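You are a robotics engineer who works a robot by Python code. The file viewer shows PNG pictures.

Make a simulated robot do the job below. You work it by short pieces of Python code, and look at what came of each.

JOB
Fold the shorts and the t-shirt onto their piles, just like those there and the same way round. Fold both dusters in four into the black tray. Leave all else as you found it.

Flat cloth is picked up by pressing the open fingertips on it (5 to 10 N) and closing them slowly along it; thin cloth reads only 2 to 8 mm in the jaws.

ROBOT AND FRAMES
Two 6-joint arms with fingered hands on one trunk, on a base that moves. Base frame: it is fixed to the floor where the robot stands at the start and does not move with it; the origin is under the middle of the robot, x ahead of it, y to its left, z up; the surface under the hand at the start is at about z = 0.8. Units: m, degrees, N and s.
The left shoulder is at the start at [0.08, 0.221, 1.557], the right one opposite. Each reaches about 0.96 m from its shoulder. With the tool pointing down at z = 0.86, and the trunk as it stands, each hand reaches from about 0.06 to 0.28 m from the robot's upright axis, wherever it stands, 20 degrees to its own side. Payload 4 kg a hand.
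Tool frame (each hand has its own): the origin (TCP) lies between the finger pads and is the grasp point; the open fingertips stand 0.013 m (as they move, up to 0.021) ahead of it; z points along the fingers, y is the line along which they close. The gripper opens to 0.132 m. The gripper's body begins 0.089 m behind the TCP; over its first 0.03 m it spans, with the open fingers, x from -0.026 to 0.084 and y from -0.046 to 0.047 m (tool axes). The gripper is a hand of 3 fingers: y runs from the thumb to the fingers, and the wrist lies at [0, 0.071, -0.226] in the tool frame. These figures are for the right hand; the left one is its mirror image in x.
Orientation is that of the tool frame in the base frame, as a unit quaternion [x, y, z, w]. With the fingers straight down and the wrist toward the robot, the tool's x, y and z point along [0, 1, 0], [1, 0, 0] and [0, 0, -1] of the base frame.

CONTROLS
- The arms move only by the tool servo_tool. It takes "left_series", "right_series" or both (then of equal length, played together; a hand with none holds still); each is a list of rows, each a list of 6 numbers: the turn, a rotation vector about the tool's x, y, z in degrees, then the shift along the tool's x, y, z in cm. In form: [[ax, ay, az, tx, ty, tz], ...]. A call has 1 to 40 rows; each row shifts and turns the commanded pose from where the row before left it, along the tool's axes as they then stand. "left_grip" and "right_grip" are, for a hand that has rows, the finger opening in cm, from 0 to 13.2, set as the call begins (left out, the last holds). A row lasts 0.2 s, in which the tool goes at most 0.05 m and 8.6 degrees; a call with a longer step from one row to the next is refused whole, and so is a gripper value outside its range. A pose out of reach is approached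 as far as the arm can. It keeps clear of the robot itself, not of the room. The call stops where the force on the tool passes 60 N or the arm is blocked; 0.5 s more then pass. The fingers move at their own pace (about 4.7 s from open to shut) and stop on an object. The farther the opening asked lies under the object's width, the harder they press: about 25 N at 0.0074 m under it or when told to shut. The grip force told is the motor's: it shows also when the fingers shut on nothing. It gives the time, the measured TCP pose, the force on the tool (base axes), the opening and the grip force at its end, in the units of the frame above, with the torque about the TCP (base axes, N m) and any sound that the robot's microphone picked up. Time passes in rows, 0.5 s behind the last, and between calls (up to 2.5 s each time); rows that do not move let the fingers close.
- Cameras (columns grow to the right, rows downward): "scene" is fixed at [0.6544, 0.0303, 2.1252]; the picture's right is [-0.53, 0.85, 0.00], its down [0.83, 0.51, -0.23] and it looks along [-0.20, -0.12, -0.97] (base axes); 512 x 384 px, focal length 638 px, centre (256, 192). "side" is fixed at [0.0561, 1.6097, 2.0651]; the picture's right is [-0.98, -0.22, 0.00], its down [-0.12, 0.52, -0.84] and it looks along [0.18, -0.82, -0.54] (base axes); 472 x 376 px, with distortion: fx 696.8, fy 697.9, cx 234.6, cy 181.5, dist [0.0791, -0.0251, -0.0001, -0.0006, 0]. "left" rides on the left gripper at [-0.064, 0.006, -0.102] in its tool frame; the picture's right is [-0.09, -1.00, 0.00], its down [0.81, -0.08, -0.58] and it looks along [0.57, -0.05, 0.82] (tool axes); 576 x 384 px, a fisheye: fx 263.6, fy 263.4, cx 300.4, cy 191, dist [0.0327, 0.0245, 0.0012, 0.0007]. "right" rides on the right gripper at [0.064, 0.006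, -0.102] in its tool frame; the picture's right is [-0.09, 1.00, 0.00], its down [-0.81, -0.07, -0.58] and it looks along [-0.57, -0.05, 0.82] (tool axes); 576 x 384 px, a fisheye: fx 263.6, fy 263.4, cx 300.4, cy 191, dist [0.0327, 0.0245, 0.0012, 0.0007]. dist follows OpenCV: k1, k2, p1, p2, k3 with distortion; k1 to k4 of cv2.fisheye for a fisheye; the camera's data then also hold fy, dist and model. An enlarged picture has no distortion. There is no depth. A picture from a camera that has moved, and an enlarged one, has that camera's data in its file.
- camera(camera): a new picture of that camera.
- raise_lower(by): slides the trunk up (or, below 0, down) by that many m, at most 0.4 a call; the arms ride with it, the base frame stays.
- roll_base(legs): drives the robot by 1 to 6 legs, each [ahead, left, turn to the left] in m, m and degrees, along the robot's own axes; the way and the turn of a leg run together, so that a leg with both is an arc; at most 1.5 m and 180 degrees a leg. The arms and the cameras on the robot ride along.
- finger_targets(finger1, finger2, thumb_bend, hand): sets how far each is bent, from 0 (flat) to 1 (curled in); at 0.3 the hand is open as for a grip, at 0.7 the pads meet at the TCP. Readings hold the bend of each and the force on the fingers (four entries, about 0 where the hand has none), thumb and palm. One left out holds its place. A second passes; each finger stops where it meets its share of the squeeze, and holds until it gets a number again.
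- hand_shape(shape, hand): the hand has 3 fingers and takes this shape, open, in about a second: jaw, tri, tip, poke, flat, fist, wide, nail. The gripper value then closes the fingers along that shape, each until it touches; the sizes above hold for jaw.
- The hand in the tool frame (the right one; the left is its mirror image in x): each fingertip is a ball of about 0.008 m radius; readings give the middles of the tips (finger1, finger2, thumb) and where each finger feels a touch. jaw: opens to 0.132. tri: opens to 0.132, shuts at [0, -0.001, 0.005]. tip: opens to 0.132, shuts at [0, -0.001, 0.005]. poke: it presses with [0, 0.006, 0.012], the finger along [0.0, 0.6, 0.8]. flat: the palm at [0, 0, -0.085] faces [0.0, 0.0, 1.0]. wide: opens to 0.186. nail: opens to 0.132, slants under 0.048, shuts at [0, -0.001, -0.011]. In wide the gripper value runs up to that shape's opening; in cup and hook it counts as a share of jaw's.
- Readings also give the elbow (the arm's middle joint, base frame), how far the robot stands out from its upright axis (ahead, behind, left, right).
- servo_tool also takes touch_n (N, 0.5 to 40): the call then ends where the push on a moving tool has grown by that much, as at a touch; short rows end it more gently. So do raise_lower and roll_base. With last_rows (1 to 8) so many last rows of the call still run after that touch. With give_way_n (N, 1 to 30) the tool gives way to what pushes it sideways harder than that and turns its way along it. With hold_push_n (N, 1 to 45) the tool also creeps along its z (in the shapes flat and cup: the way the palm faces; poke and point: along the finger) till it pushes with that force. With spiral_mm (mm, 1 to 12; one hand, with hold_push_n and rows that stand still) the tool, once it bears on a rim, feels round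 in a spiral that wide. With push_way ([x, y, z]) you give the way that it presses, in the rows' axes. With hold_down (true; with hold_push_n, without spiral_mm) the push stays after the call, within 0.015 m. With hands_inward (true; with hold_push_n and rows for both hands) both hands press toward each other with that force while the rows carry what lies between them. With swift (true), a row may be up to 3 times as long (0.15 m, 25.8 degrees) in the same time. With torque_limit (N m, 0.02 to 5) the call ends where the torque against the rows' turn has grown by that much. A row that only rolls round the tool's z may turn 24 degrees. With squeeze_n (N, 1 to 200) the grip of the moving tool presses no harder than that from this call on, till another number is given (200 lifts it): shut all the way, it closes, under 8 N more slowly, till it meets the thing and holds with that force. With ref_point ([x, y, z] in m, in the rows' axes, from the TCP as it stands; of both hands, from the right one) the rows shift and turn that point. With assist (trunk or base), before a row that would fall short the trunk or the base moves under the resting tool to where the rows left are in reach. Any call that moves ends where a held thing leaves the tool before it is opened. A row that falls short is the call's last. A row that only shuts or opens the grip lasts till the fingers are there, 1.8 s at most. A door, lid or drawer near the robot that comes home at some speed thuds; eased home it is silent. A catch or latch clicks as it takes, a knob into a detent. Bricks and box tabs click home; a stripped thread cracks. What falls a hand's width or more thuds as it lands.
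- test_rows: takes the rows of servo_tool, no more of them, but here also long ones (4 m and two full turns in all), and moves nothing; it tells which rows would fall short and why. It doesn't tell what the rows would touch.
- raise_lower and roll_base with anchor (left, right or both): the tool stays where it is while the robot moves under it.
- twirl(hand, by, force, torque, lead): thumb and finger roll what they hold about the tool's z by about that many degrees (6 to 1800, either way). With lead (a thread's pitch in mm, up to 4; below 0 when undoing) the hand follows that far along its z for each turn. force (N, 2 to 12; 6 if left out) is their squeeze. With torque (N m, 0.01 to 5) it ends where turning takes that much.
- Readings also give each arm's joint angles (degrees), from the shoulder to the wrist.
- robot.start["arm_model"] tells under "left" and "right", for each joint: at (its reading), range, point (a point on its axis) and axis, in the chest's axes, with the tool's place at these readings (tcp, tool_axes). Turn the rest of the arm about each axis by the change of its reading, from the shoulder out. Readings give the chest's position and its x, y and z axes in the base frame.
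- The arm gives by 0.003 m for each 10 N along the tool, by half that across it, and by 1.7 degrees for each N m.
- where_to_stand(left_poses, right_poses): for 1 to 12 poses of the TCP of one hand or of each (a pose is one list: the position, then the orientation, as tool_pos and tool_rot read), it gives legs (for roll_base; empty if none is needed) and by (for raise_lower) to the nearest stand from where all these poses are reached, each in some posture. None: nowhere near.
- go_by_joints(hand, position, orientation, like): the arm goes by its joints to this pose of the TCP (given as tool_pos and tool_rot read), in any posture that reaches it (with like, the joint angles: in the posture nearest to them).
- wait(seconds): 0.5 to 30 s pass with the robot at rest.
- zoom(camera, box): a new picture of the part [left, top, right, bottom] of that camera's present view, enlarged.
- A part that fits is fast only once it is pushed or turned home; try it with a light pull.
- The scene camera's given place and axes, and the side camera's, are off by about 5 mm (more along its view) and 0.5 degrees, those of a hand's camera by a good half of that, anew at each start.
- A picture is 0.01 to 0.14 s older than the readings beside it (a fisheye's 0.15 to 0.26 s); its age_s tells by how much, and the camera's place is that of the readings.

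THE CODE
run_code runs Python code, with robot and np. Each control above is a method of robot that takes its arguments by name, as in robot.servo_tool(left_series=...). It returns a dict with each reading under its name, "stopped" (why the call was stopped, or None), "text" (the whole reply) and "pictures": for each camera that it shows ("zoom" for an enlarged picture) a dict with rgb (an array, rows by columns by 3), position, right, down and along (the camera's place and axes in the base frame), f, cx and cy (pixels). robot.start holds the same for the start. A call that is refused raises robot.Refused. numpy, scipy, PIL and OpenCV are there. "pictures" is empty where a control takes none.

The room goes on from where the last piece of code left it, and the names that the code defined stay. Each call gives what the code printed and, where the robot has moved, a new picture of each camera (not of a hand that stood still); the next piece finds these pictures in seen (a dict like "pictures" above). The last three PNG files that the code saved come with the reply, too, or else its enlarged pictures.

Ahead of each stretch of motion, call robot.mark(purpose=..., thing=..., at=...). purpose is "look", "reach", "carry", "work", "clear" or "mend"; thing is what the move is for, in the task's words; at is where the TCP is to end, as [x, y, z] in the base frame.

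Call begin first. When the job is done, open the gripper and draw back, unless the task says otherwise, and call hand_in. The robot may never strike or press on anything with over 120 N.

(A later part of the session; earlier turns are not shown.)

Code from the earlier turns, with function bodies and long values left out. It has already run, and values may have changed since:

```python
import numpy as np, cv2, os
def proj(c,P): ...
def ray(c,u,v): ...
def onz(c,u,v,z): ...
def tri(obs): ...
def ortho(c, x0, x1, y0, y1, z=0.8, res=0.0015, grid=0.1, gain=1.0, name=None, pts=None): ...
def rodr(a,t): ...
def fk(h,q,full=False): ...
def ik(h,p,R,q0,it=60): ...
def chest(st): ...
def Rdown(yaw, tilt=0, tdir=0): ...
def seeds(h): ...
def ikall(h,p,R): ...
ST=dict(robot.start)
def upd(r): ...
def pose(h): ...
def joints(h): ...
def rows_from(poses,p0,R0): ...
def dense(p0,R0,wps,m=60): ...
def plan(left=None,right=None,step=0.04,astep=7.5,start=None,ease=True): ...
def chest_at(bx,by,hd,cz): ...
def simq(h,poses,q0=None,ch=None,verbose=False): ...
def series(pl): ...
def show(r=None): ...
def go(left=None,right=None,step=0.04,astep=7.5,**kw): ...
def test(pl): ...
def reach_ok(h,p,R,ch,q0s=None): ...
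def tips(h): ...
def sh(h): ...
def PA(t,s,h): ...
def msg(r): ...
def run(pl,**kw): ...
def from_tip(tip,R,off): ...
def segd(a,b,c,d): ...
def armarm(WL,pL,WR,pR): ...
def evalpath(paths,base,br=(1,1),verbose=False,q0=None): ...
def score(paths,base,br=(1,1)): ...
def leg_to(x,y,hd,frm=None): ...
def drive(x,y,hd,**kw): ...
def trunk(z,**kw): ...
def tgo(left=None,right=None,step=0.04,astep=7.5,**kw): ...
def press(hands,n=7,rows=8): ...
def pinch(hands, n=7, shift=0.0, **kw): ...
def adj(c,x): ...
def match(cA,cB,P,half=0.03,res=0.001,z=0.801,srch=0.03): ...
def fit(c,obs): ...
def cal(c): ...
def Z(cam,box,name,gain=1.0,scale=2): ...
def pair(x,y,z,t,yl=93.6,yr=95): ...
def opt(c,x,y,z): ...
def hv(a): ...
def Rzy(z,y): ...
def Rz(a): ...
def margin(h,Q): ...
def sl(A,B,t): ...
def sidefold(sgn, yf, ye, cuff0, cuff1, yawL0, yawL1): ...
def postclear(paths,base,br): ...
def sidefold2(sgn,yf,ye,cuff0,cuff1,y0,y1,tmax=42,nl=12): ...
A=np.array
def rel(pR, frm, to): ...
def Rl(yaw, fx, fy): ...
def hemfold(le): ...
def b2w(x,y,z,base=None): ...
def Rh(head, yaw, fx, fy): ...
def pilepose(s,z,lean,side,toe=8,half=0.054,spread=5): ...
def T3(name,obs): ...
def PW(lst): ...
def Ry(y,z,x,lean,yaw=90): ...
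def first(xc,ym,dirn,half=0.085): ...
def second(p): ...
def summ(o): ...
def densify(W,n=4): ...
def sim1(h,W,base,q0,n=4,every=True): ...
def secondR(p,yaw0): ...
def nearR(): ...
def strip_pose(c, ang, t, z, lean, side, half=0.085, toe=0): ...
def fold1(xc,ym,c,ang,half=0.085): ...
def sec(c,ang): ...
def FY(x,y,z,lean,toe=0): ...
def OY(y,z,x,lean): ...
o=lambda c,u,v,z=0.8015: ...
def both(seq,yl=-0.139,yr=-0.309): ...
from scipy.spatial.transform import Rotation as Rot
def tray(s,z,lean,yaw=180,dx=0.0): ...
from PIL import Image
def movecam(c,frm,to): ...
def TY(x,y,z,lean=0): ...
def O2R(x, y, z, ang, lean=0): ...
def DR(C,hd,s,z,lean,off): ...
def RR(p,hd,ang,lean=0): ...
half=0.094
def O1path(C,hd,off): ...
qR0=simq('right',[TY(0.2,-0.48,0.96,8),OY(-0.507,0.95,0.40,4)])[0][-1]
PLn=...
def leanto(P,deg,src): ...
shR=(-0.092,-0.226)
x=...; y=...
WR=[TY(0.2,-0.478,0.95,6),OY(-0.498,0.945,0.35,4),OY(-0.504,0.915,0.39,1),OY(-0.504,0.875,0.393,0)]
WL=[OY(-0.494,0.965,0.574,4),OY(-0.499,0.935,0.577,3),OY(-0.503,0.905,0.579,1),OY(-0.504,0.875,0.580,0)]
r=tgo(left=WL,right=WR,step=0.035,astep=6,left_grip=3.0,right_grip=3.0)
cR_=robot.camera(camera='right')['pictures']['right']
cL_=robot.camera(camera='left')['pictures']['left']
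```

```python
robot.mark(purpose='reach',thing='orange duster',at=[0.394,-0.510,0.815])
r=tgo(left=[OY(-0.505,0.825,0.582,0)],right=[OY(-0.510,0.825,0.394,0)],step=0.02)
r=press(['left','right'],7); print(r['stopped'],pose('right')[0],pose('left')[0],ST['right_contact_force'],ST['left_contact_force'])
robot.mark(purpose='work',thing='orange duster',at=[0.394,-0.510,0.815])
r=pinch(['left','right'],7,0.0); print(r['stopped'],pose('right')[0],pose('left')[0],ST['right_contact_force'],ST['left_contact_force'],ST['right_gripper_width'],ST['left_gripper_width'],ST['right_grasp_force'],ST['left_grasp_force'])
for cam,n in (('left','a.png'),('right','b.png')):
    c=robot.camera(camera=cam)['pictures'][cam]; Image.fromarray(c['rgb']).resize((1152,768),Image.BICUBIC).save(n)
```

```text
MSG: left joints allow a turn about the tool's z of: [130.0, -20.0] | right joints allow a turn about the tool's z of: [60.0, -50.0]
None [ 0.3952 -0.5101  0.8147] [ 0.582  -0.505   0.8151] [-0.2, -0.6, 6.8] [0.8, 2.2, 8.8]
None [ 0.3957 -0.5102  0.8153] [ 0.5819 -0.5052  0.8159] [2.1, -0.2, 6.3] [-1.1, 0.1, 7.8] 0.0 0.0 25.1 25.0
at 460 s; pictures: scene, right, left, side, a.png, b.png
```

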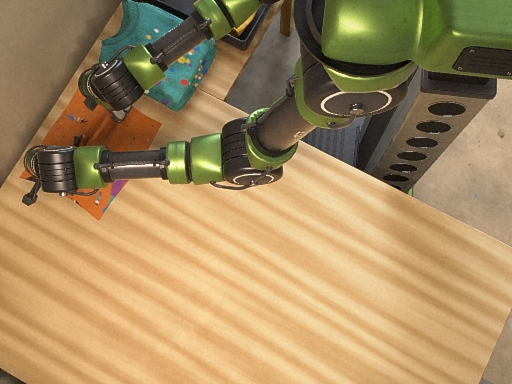

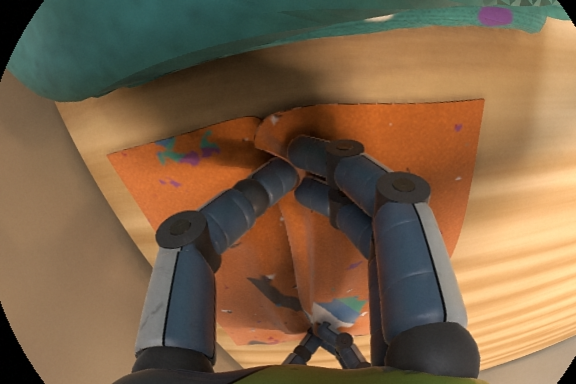

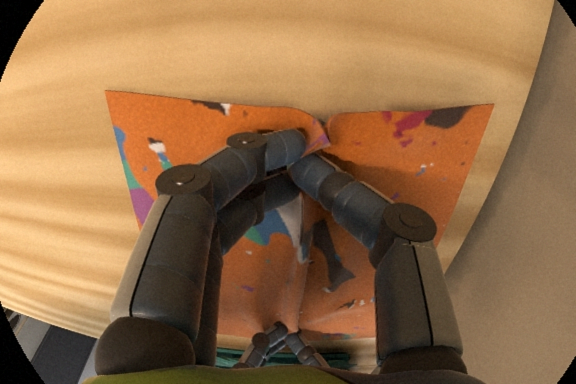

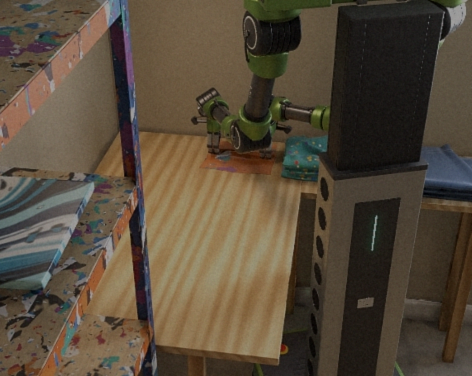

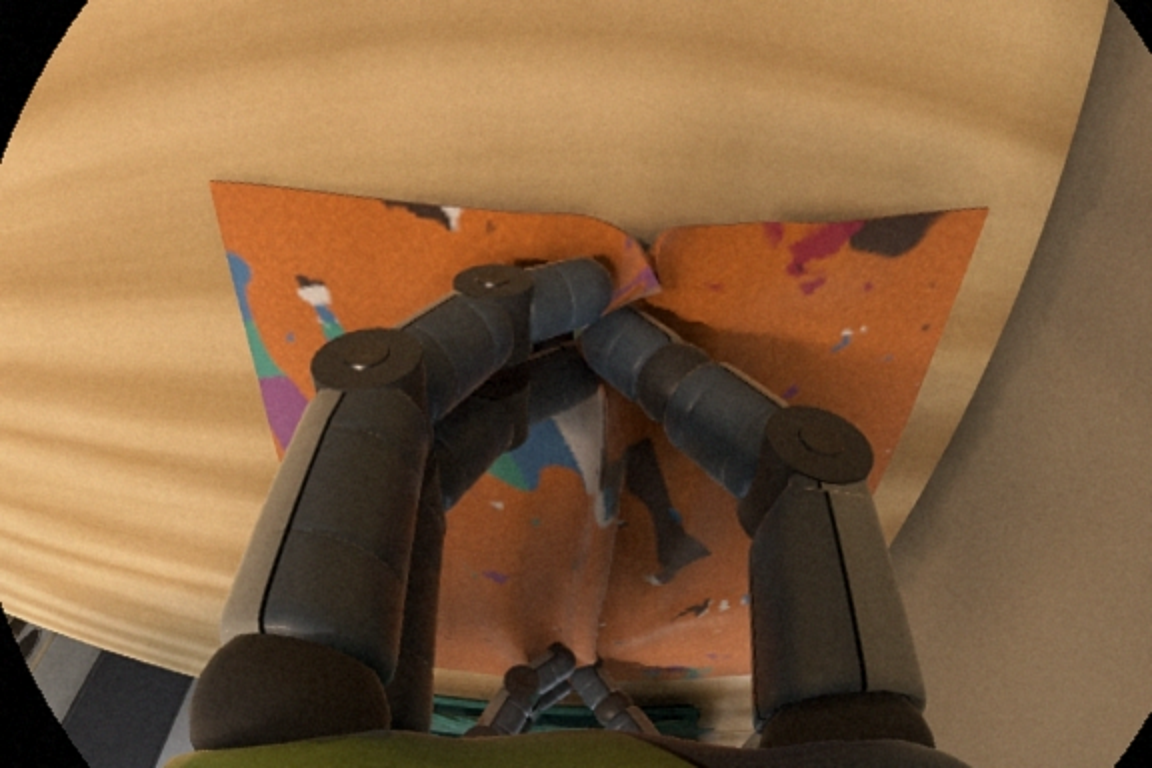

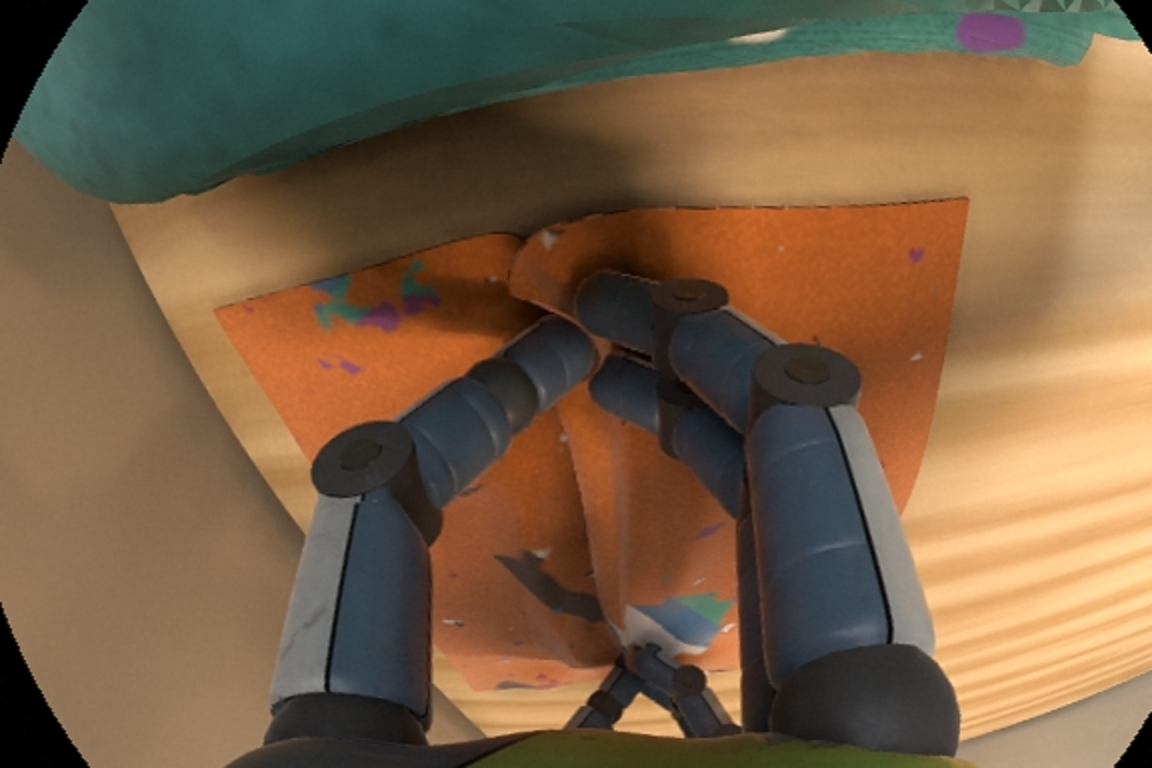

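```python
xl,xr=0.582,0.395
robot.mark(purpose='work',thing='orange duster',at=[xr,-0.535,0.955])
WL=[OY(-0.506,0.87,xl,0),OY(-0.510,0.925,xl,0),OY(-0.535,0.955,xl,4)]
WR=[OY(-0.509,0.87,xr,0),OY(-0.510,0.925,xr,0),OY(-0.535,0.955,xr,4)]
r=tgo(left=WL,right=WR,step=0.015)
print(r['stopped'],pose('right')[0],pose('left')[0],ST['right_contact_force'],ST['left_contact_force'],ST['right_gripper_width'],ST['left_gripper_width'])
for cam,n in (('left','a.png'),('right','b.png')):
    c=robot.camera(camera=cam)['pictures'][cam]; Image.fromarray(c['rgb']).resize((1152,768),Image.BICUBIC).save(n)
Z('side',[180,95,300,185],'c.png',1.8,1.2);
```

```text
MSG: left joints allow a turn about the tool's z of: [80.0, -20.0] | right joints allow a turn about the tool's z of: [60.0, -50.0]
None [ 0.394  -0.5354  0.951 ] [ 0.5816 -0.5348  0.9516] [2.8, 0.4, -0.6] [-1.2, 0.4, -0.1] 0.0 0.0
at 464 s; pictures: scene, right, left, side, a.png, b.png, c.png
```

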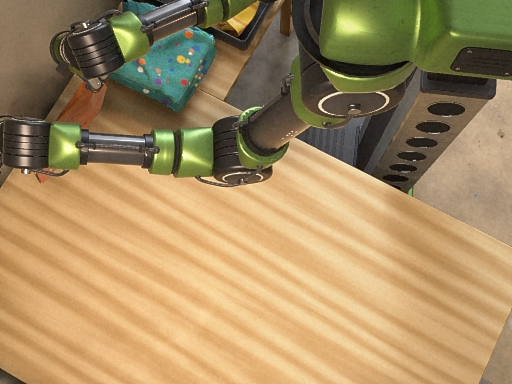

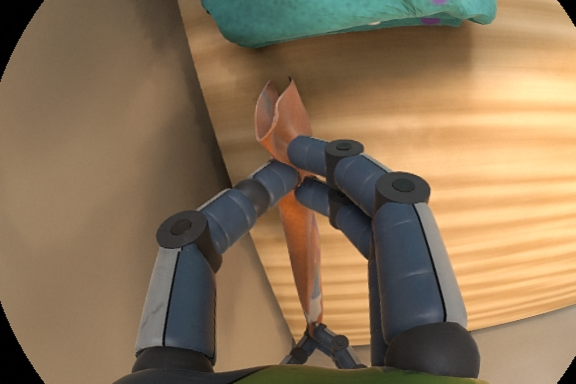

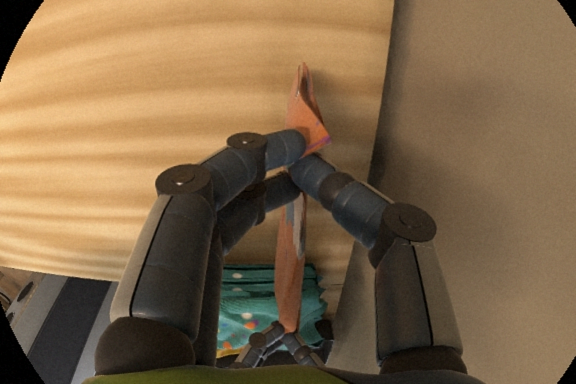

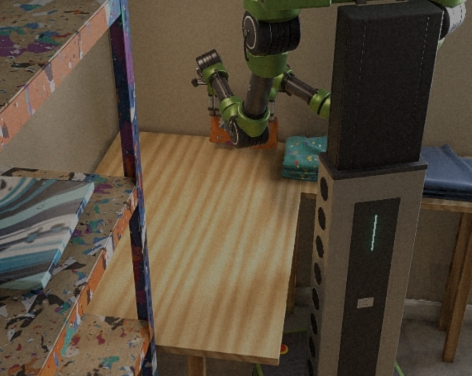

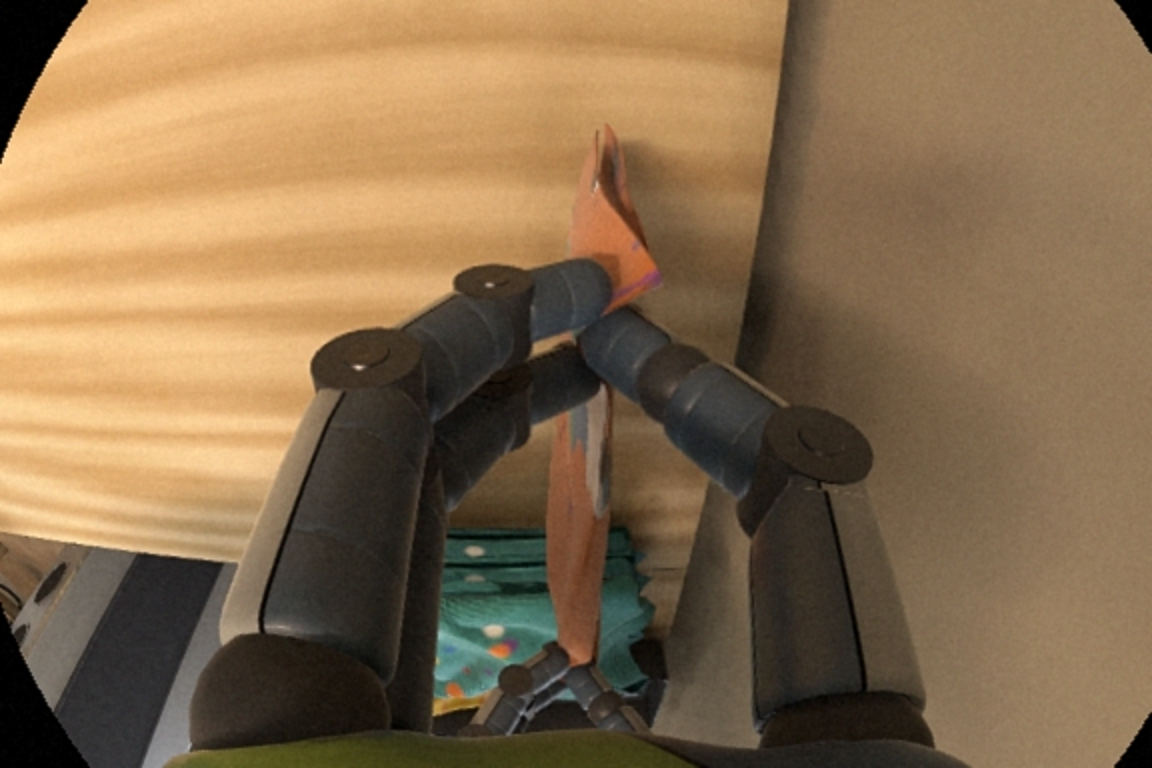

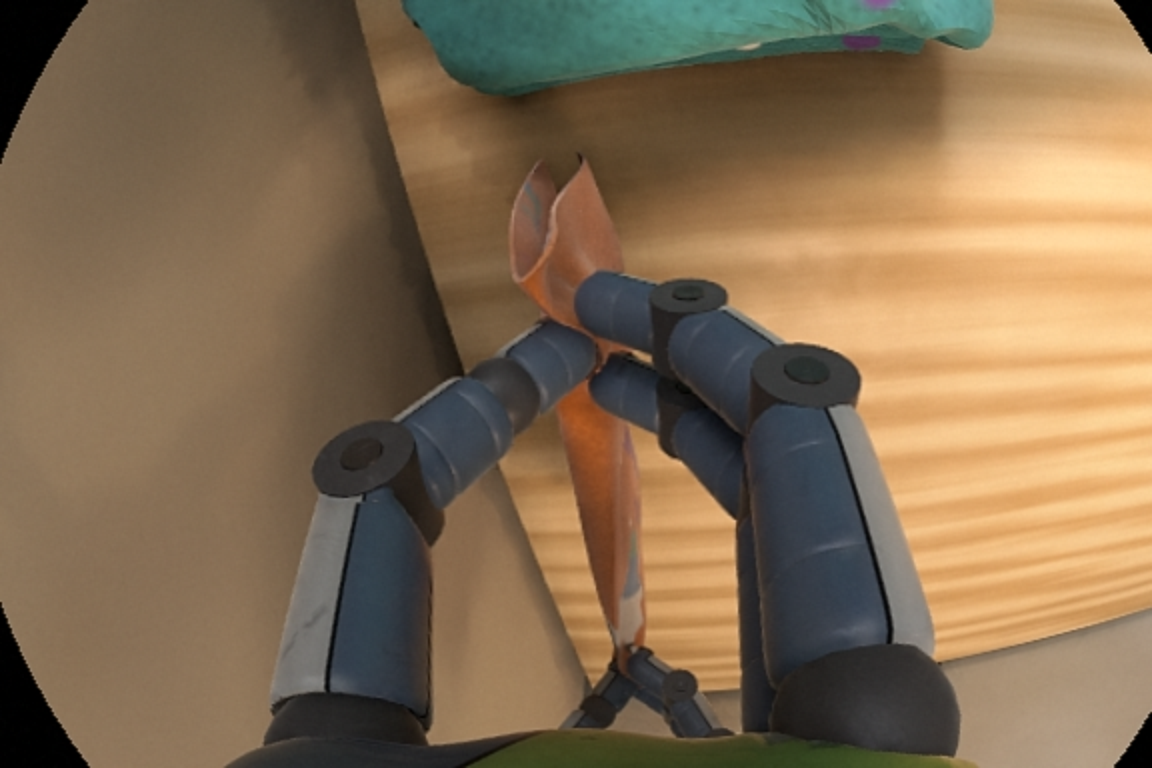

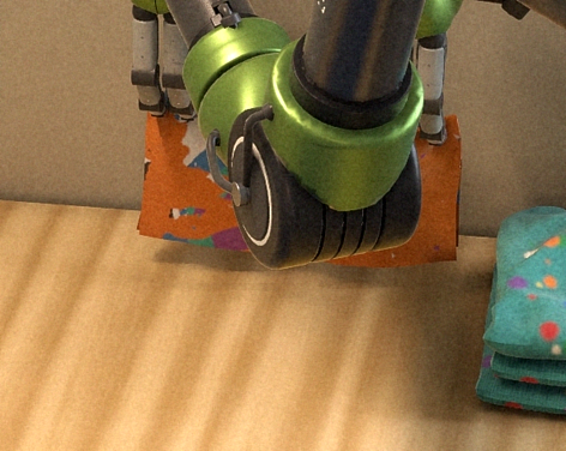

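```python
xl,xr=0.5925,0.4075
path=[(-0.55,0.935,12),(-0.54,0.917,17),(-0.518,0.902,22),(-0.492,0.883,28),(-0.464,0.858,33),(-0.44,0.836,37),(-0.422,0.826,38)]
WL=[OY(y,z,xl,l) for y,z,l in path]; WR=[OY(y,z,xr,l) for y,z,l in path]
robot.mark(purpose='work',thing='orange duster',at=list(WR[-1][0]))
r=tgo(left=WL,right=WR,step=0.012,astep=3)
print(r['stopped'],pose('right')[0],pose('left')[0],ST['right_contact_force'],ST['left_contact_force'],ST['right_gripper_width'],ST['left_gripper_width'])
for cam,n in (('left','a.png'),('right','b.png')):
    c=robot.camera(camera=cam)['pictures'][cam]; Image.fromarray(c['rgb']).resize((1152,768),Image.BICUBIC).save(n)
Z('scene',[0,60,200,230],'c.png',1.2,1.5);
```

```text
MSG: left joints allow a turn about the tool's z of: [230.0, -40.0] | right joints allow a turn about the tool's z of: [40.0, -80.0]
None [ 0.4082 -0.4212  0.825 ] [ 0.5928 -0.4219  0.8255] [0.2, -1.3, 0.0] [0.2, -0.3, -0.5] 0.0 0.0
at 469 s; pictures: scene, right, left, side, a.png, b.png, c.png
```

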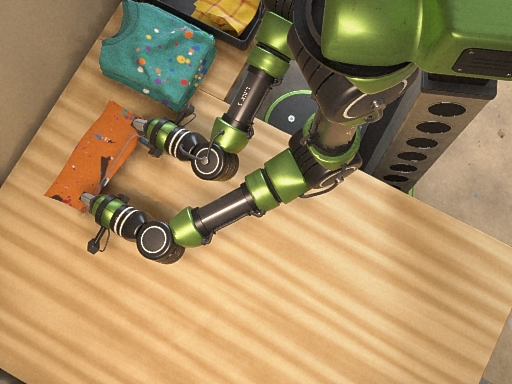

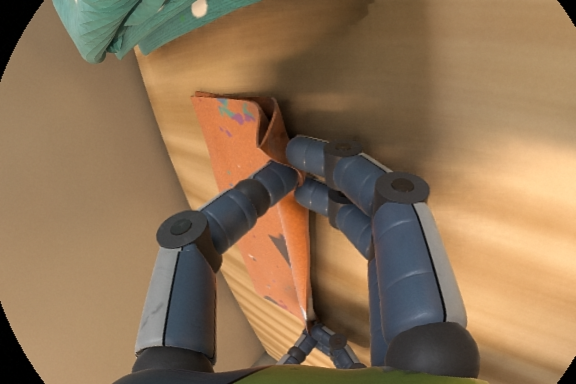

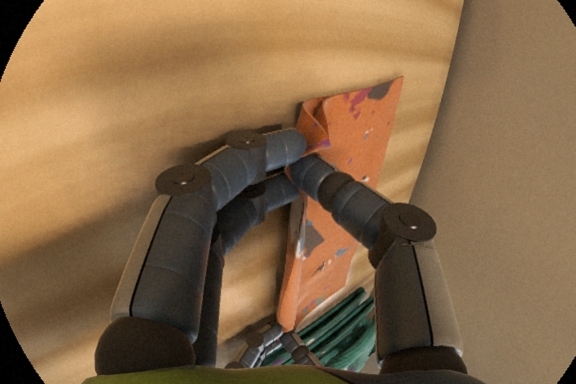

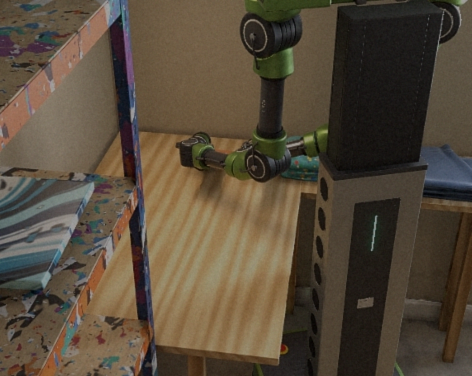

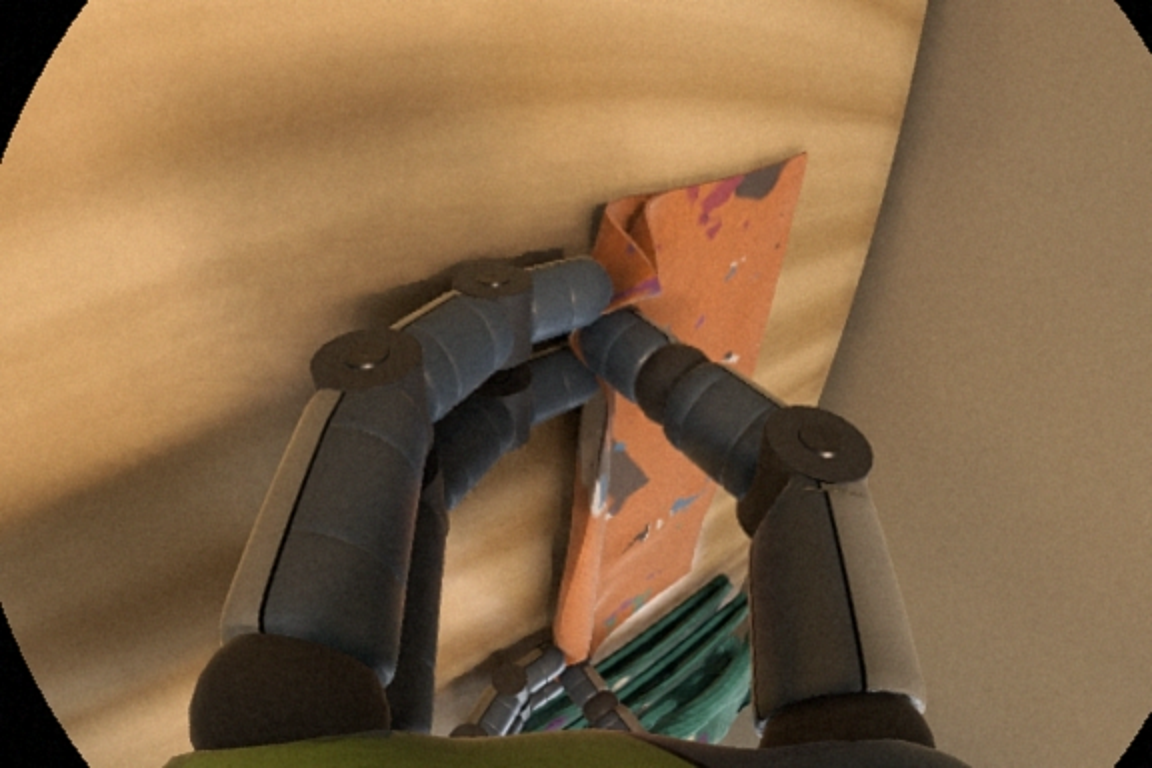

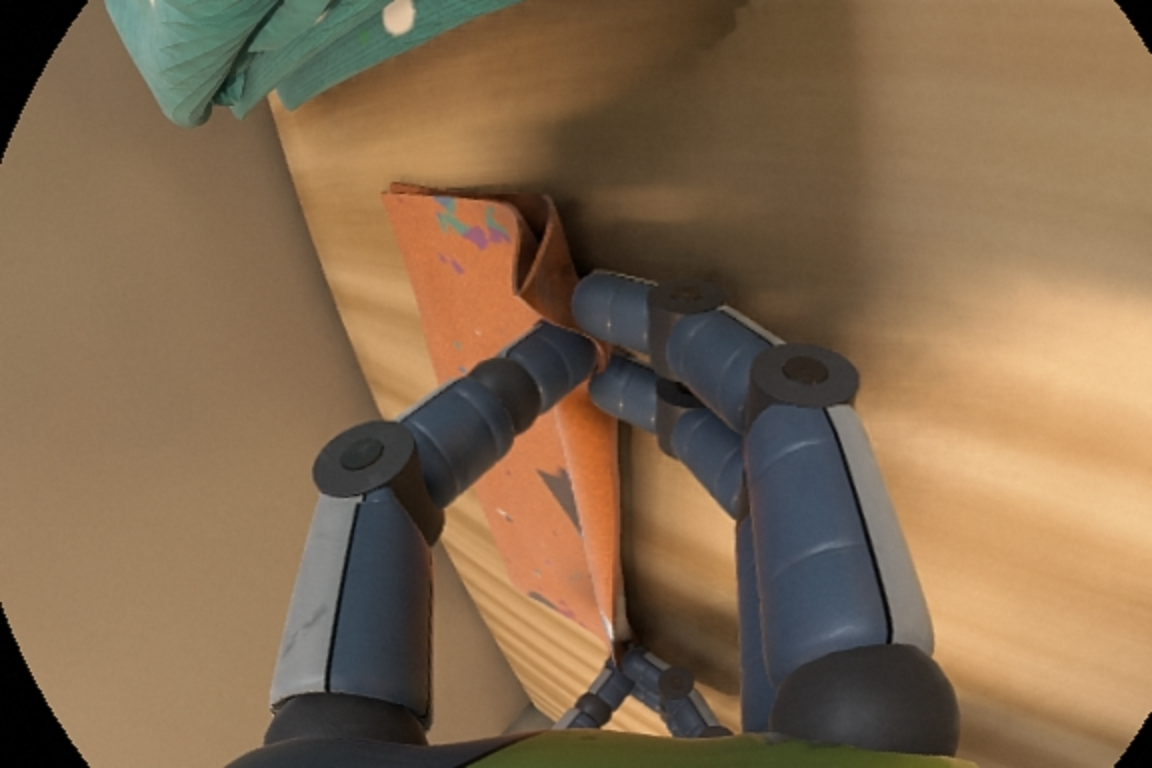

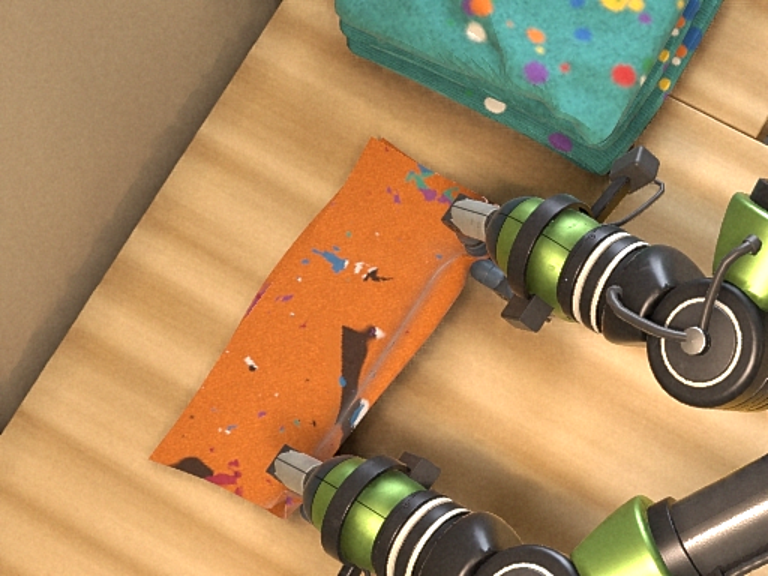

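```python
robot.mark(purpose='clear',thing='orange duster',at=[xr,-0.375,0.85])
r=upd(robot.servo_tool(left_series=[[0]*6]*3,right_series=[[0]*6]*3,left_grip=1.8,right_grip=1.8))
path=[(-0.408,0.824,28),(-0.392,0.823,18),(-0.376,0.826,14),(-0.368,0.85,12)]
WL=[OY(y,z,xl,l) for y,z,l in path]; WR=[OY(y,z,xr,l) for y,z,l in path]
r=tgo(left=WL,right=WR,step=0.008,astep=4)
print(r['stopped'],pose('right')[0],pose('left')[0],ST['right_contact_force'],ST['left_contact_force'],ST['right_gripper_width'],ST['left_gripper_width'])
for cam,n in (('left','a.png'),('right','b.png')):
    c=robot.camera(camera=cam)['pictures'][cam]; Image.fromarray(c['rgb']).resize((1152,768),Image.BICUBIC).save(n)
cs=Z('scene',[0,60,200,230],'c.png',1.2,2);
```

```text
MSG: left joints allow a turn about the tool's z of: [80.0, -40.0] | right joints allow a turn about the tool's z of: [60.0, -70.0]
None [ 0.407  -0.3681  0.8496] [ 0.5925 -0.3682  0.8495] [-0.4, -0.7, -0.3] [0.6, 0.3, -0.3] 0.0193 0.0188
at 473 s; pictures: scene, right, left, side, a.png, b.png, c.png
```

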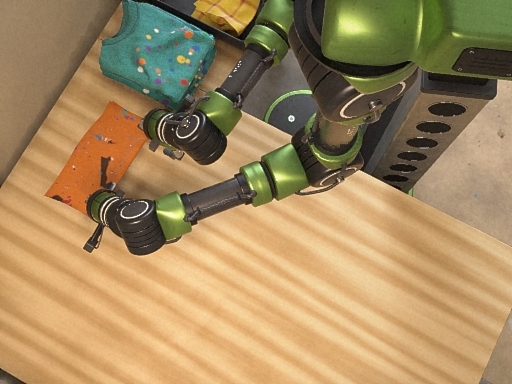

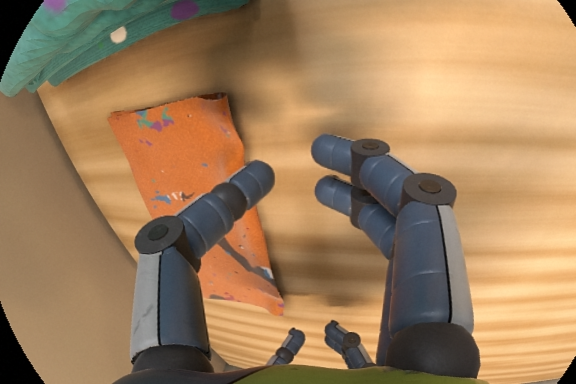

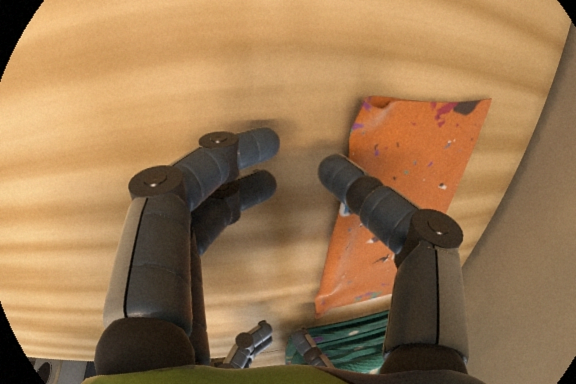

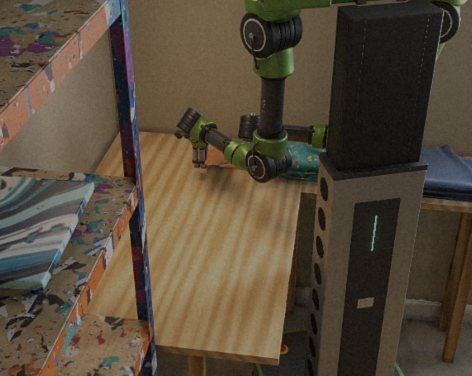

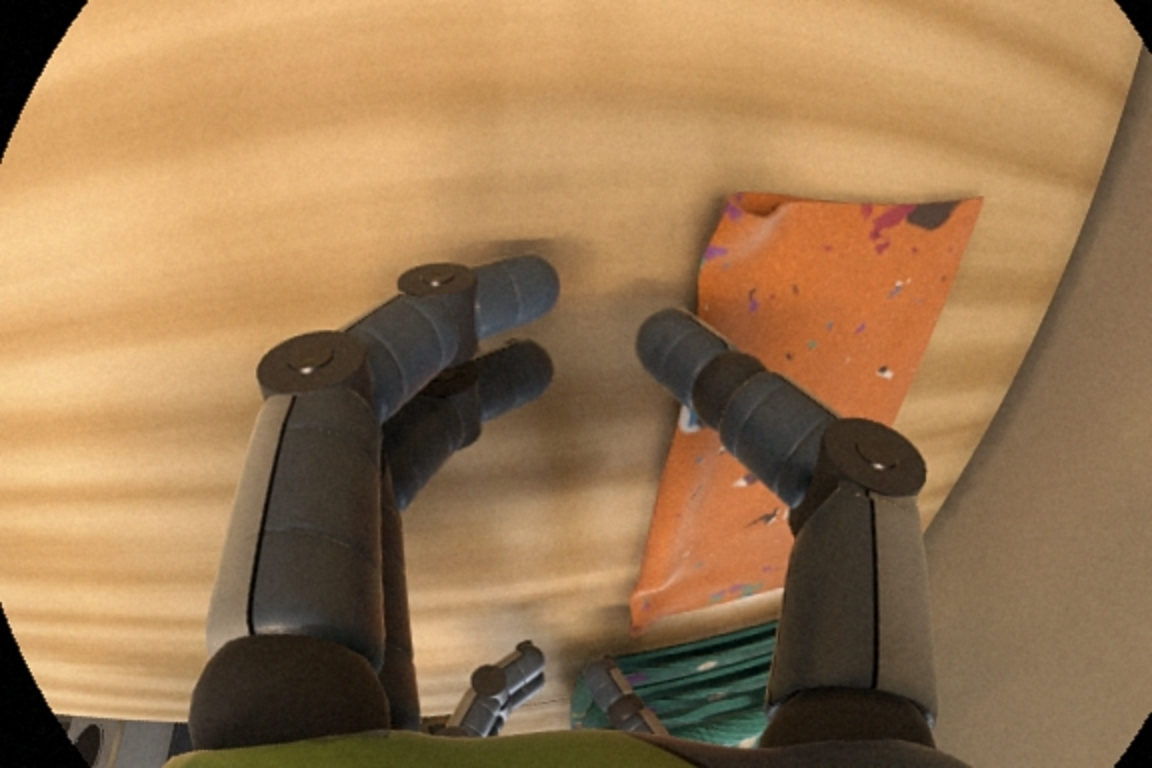

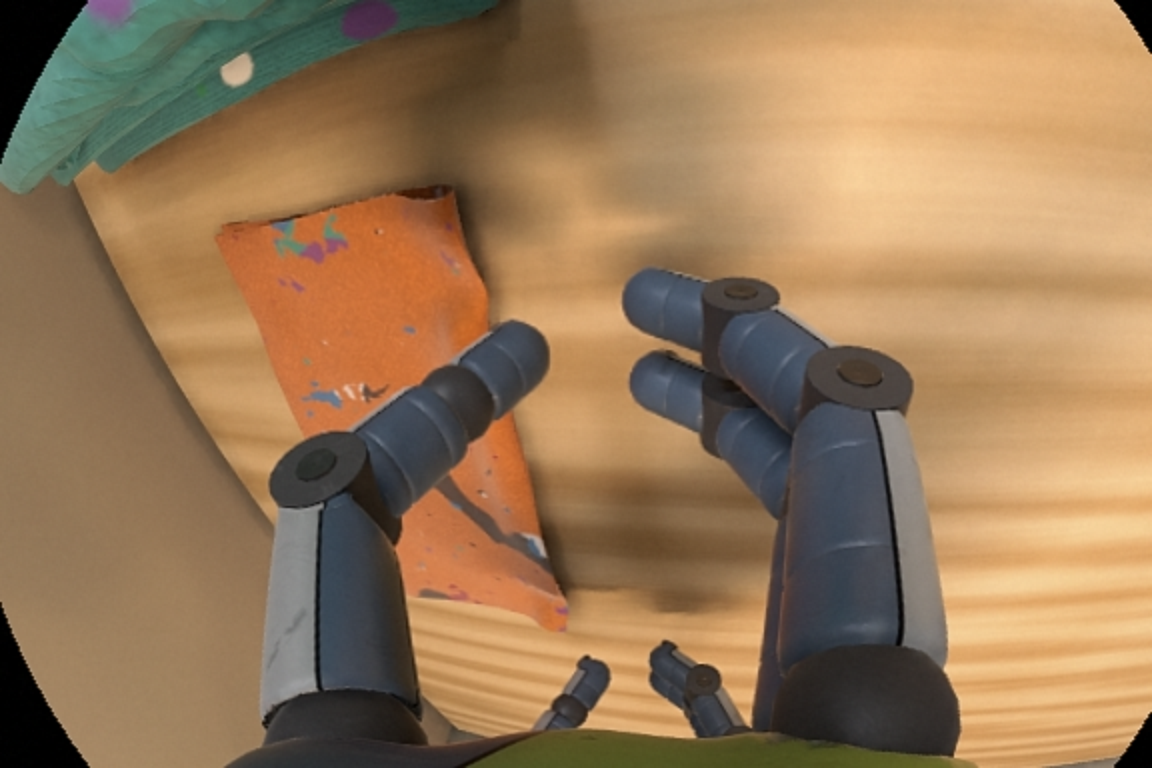

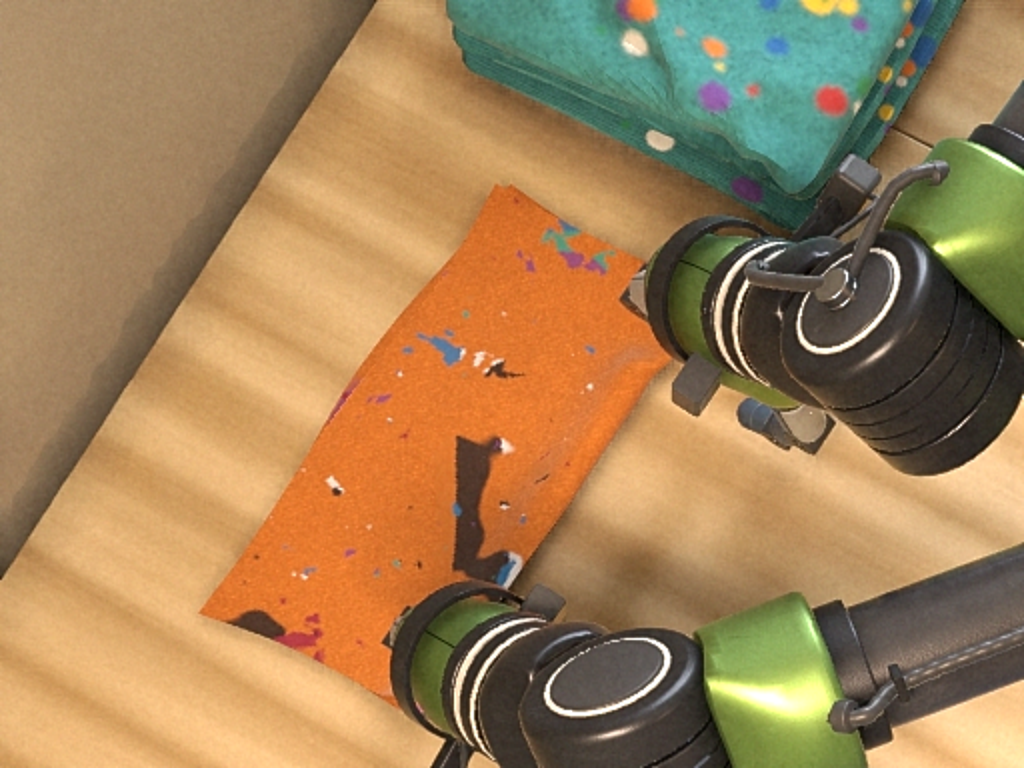

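```python
cR_=robot.camera(camera='right')['pictures']['right']; cL_=robot.camera(camera='left')['pictures']['left']
print('scene',o(cs,497,186),o(cs,200,612),o(cs,330,415))
print('left',o(cL_,984,197),o(cL_,728,197,0.81),o(cL_,632,634,0.81))
print('right',o(cR_,216,237),o(cR_,454,187,0.81),o(cR_,567,630,0.81))
ortho(cs,0.32,0.68,-0.62,-0.34,z=0.803,res=0.0005,grid=0.02,gain=1.2,name='a.png');
shL=(0.31,-0.042)
xc,yc=0.501,-0.478
angs=np.linspace(0,270,10)
pos=[(0.590,-0.366,0.868),(0.585,-0.368,0.885),(0.578,-0.375,0.895),(0.568,-0.385,0.90),(0.556,-0.398,0.90),(0.543,-0.415,0.90),(0.53,-0.435,0.895),(0.518,-0.455,0.89),(0.507,-0.47,0.88),(xc,yc,0.868)]
leans=[12,13,15,17,18,18,16,11,5,0]
WL=[leanto(O2R(*p,a),l,shL) for p,a,l in zip(pos,angs,leans)]
WL[0]=OY(-0.366,0.868,0.590,12)
q,E,Wp=simq('left',WL,verbose=True)
print()
WR=[OY(-0.366,0.90,0.405,12),OY(-0.38,0.965,0.37,12),OY(-0.42,1.0,0.25,14),O2R(0.10,-0.46,1.01,8,16),O2R(-0.05,-0.48,1.01,18,18),O2R(-0.17,-0.48,1.01,25,18)]
q,E,Wp=simq('right',WR,verbose=True)
```

```text
scene [ 0.37690171 -0.53629546  0.8015    ] [ 0.62677703 -0.53579101  0.8015    ] [ 0.51524902 -0.53905361  0.8015    ]
left [ 0.63363452 -0.53139602  0.8015    ] [ 0.62124167 -0.41063326  0.81      ] [ 0.37373474 -0.41543056  0.81      ]
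right [ 0.38368344 -0.54340883  0.8015    ] [ 0.37552262 -0.41806423  0.81      ] [ 0.62206296 -0.41686314  0.81      ]
[ 0.59  -0.366  0.868] [ 27  -7 106  42 -66 122] 0.0 elb [ 0.32 -0.04  1.07] wr [ 0.59 -0.25  1.07]
[ 0.585 -0.368  0.885] [ 24  -6 108  41 -82  98] 0.0 elb [ 0.33 -0.04  1.07] wr [ 0.59 -0.27  1.1 ]
[ 0.578 -0.375  0.895] [  23   -1  106   40 -101   76] 0.0 elb [ 0.35 -0.06  1.07] wr [ 0.6  -0.29  1.12]
[ 0.568 -0.385  0.9  ] [  18    3  104   33 -115   54] 0.0011 elb [ 0.37 -0.08  1.07] wr [ 0.6  -0.33  1.13]
[ 0.556 -0.398  0.9  ] [  12    6  102   18 -115   29] 0.0692 elb [ 0.37 -0.1   1.07] wr [ 0.58 -0.37  1.14]
[ 0.543 -0.415  0.9  ] [   5    8  100   -1 -115    0] 0.0981 elb [ 0.37 -0.12  1.08] wr [ 0.54 -0.41  1.14]
[ 0.53  -0.435  0.895] [  -2   10   96  -20 -115  -28] 0.0713 elb [ 0.37 -0.14  1.08] wr [ 0.5  -0.45  1.13]
[ 0.518 -0.455  0.89 ] [  -8   12   91  -35 -115  -56] 0.0136 elb [ 0.36 -0.15  1.08] wr [ 0.46 -0.48  1.12]
[ 0.507 -0.47   0.88 ] [ -11   12   88  -41 -104  -81] 0.0 elb [ 0.36 -0.15  1.08] wr [ 0.44 -0.49  1.11]
[ 0.501 -0.478  0.868] [ -12   10   89  -40  -88 -106] 0.0 elb [ 0.35 -0.14  1.08] wr [ 0.43 -0.48  1.09]

[ 0.405 -0.366  0.9  ] [-63  15  84 -52 -93 -98] 0.0001 elb [ 0.06 -0.23  1.09] wr [ 0.4  -0.25  1.11]
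[ 0.37  -0.38   0.965] [ -60   11  100  -53  -99 -109] 0.0001 elb [ 0.04 -0.24  1.09] wr [ 0.37 -0.26  1.17]
[ 0.25 -0.42  1.  ] [ -53   -4  124  -53  -97 -120] 0.0 elb [-0.06 -0.23  1.07] wr [ 0.25 -0.3   1.2 ]
[ 0.1  -0.46  1.01] [ -35  -24  140  -49  -87 -122] 0.0 elb [-0.17 -0.17  1.09] wr [ 0.11 -0.33  1.21]
[-0.05 -0.48  1.01] [   6  -40  147  -32  -59 -136] 0.0056 elb [-0.14 -0.03  1.14] wr [-0.03 -0.35  1.2 ]
[-0.17 -0.48  1.01] [  55  -37  146   12  -54 -172] 0.0627 elb [ 0.03 -0.06  1.12] wr [-0.14 -0.35  1.21]
at 473 s; pictures: a.png
```

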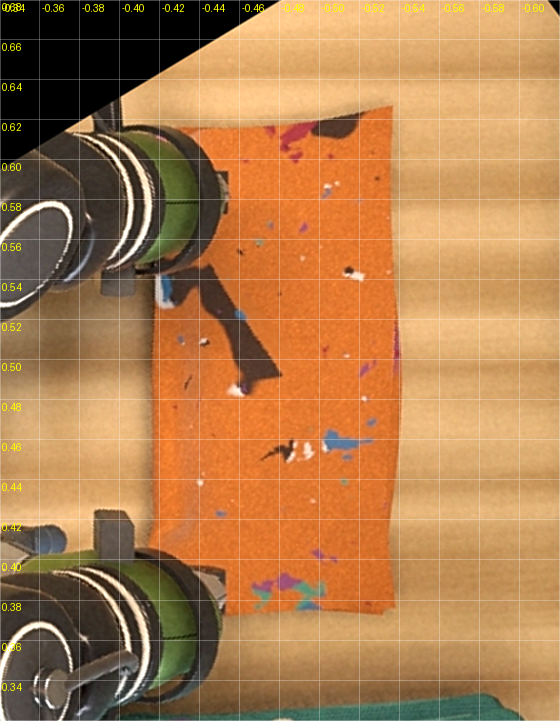

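```python
leans=[12,13,18,26,35,39,34,22,8,0]
xc,yc=0.502,-0.476
pos=[(0.590,-0.366,0.868),(0.587,-0.369,0.882),(0.583,-0.378,0.89),(0.576,-0.395,0.895),(0.566,-0.42,0.895),(0.553,-0.445,0.895),(0.538,-0.465,0.893),(0.523,-0.475,0.888),(0.510,-0.477,0.88),(xc,yc,0.868)]
WL=[leanto(O2R(*p,a),l,shL) for p,a,l in zip(pos,angs,leans)]
WL[0]=OY(-0.366,0.868,0.590,12)
q,E,Wp=simq('left',WL,verbose=True)
print()
for hdp,P in ((-105,(-0.16,-0.53,0.97)),(-115,(-0.2,-0.52,0.97)),(-125,(-0.22,-0.5,0.98))):
  WR=[OY(-0.366,0.90,0.405,12),OY(-0.385,0.95,0.37,12),OY(-0.45,0.965,0.25,12),RR([0.10,-0.52,0.97],-92,0,12),RR([-0.04,-0.54,0.97],(hdp-92)/2,0,12),RR(P,hdp,0,12)]
  q,E,Wp=simq('right',WR,verbose=True); print()
```

```text
[ 0.59  -0.366  0.868] [ 27  -7 106  42 -66 122] 0.0 elb [ 0.32 -0.04  1.07] wr [ 0.59 -0.25  1.07]
[ 0.587 -0.369  0.882] [ 24  -5 107  41 -82  98] 0.0 elb [ 0.33 -0.04  1.07] wr [ 0.59 -0.27  1.1 ]
[ 0.583 -0.378  0.89 ] [ 23  -2 106  40 -98  73] 0.0 elb [ 0.35 -0.06  1.07] wr [ 0.6  -0.29  1.11]
[ 0.576 -0.395  0.895] [  19   -1  106   31 -106   48] 0.0 elb [ 0.35 -0.06  1.07] wr [ 0.58 -0.31  1.12]
[ 0.566 -0.42   0.895] [  12   -2  107   16 -107   23] 0.0 elb [ 0.35 -0.06  1.07] wr [ 0.55 -0.34  1.12]
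[ 0.553 -0.445  0.895] [   4   -1  106   -1 -105    2] 0.0 elb [ 0.35 -0.07  1.07] wr [ 0.51 -0.37  1.11]
[ 0.538 -0.465  0.893] [  -4    3  101  -19 -108  -21] 0.0 elb [ 0.35 -0.1   1.07] wr [ 0.47 -0.42  1.11]
[ 0.523 -0.475  0.888] [  -9    8   95  -34 -108  -49] 0.0 elb [ 0.35 -0.13  1.08] wr [ 0.45 -0.46  1.11]
[ 0.51  -0.477  0.88 ] [ -11   11   89  -41 -102  -79] 0.0 elb [ 0.36 -0.15  1.08] wr [ 0.44 -0.48  1.1 ]
[ 0.502 -0.476  0.868] [ -12   10   89  -40  -88 -106] 0.0 elb [ 0.35 -0.14  1.08] wr [ 0.43 -0.48  1.09]

[ 0.405 -0.366  0.9  ] [-63  15  84 -52 -93 -98] 0.0001 elb [ 0.06 -0.23  1.09] wr [ 0.4  -0.25  1.11]
[ 0.37  -0.385  0.95 ] [ -60   11   98  -52  -97 -108] 0.0001 elb [ 0.03 -0.24  1.09] wr [ 0.37 -0.27  1.16]
[ 0.25  -0.45   0.965] [ -47   -4  118  -48  -91 -119] 0.0 elb [-0.06 -0.23  1.07] wr [ 0.25 -0.33  1.17]
[ 0.1  -0.52  0.97] [ -20  -18  131  -36  -74 -136] 0.0 elb [-0.13 -0.17  1.08] wr [ 0.1  -0.4   1.18]
[-0.04 -0.54  0.97] [  11  -26  136  -19  -61 -156] 0.0001 elb [-0.1 -0.1  1.1] wr [-0.02 -0.43  1.18]
[-0.16 -0.53  0.97] [  42  -27  136    3  -58 -172] 0.0566 elb [-0.03 -0.1   1.1 ] wr [-0.13 -0.42  1.18]

[ 0.405 -0.366  0.9  ] [-63  15  84 -52 -93 -98] 0.0001 elb [ 0.06 -0.23  1.09] wr [ 0.4  -0.25  1.11]
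[ 0.37  -0.385  0.95 ] [ -60   11   98  -52  -97 -108] 0.0001 elb [ 0.03 -0.24  1.09] wr [ 0.37 -0.27  1.16]
[ 0.25  -0.45   0.965] [ -47   -4  118  -48  -91 -119] 0.0 elb [-0.06 -0.23  1.07] wr [ 0.25 -0.33  1.17]
[ 0.1  -0.52  0.97] [ -20  -18  131  -36  -74 -136] 0.0 elb [-0.13 -0.17  1.08] wr [ 0.1  -0.4   1.18]
[-0.04 -0.54  0.97] [   9  -25  136  -25  -64 -149] 0.0 elb [-0.11 -0.11  1.09] wr [-0.01 -0.43  1.18]
[-0.2  -0.52  0.97] [  48  -26  136   -1  -58 -172] 0.0316 elb [-0.02 -0.11  1.09] wr [-0.15 -0.42  1.18]

[ 0.405 -0.366  0.9  ] [-63  15  84 -52 -93 -98] 0.0001 elb [ 0.06 -0.23  1.09] wr [ 0.4  -0.25  1.11]
[ 0.37  -0.385  0.95 ] [ -60   11   98  -52  -97 -108] 0.0001 elb [ 0.03 -0.24  1.09] wr [ 0.37 -0.27  1.16]
[ 0.25  -0.45   0.965] [ -47   -4  118  -48  -91 -119] 0.0 elb [-0.06 -0.23  1.07] wr [ 0.25 -0.33  1.17]
[ 0.1  -0.52  0.97] [ -20  -18  131  -36  -74 -136] 0.0 elb [-0.13 -0.17  1.08] wr [ 0.1  -0.4   1.18]
[-0.04 -0.54  0.97] [   6  -24  135  -30  -68 -142] 0.0 elb [-0.11 -0.11  1.09] wr [-0.   -0.43  1.18]
[-0.22 -0.5   0.98] [  50  -27  138   -8  -60 -169] 0.0 elb [-0.01 -0.1   1.1 ] wr [-0.15 -0.4   1.19]
at 473 s; pictures: none, as the robot has not moved
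```

```python
WR=[OY(-0.366,0.89,0.405,12),OY(-0.38,0.94,0.38,12),OY(-0.415,0.963,0.31,12),OY(-0.46,0.968,0.23,12),RR([0.14,-0.50,0.97],-92,0,12),RR([0.05,-0.53,0.972],-98,0,12),RR([-0.04,-0.54,0.975],-108,0,12),RR([-0.12,-0.53,0.978],-118,0,12),RR([-0.18,-0.515,0.98],-125,0,12),RR([-0.22,-0.50,0.98],-130,0,12)]
pl=plan(WL,WR,0.04,8.2); S=series(pl); print({k:len(v) for k,v in S.items()})
t=robot.test_rows(**{k:v[:40] for k,v in S.items()}); print(t['text'][:600])
```

```text
{'left_series': 37, 'right_series': 37}
right hand would fall short: row 28, 29, 30, 31, 32, 33, 34, 35, 36, 37 (row 28: the arm would meet the robot's body; short by 0.015 m and 2.0 degrees; no clear posture reaches the last pose from here; it does with the base 0.1 m ahead and 0.0 to the left; it does with the tool turned by [15.0, 1.0, -2.0] degrees about the base axes; with assist the robot looks for a place from which the rows are in reach)
left fingertips at the last pose, as now bent (base frame): [[0.485, -0.464, 0.863], [0.485, -0.488, 0.863], [0.52, -0.476, 0.864]]
right fingertips at the last pose, as now bent (base frame
at 473 s; pictures: scene, side
```

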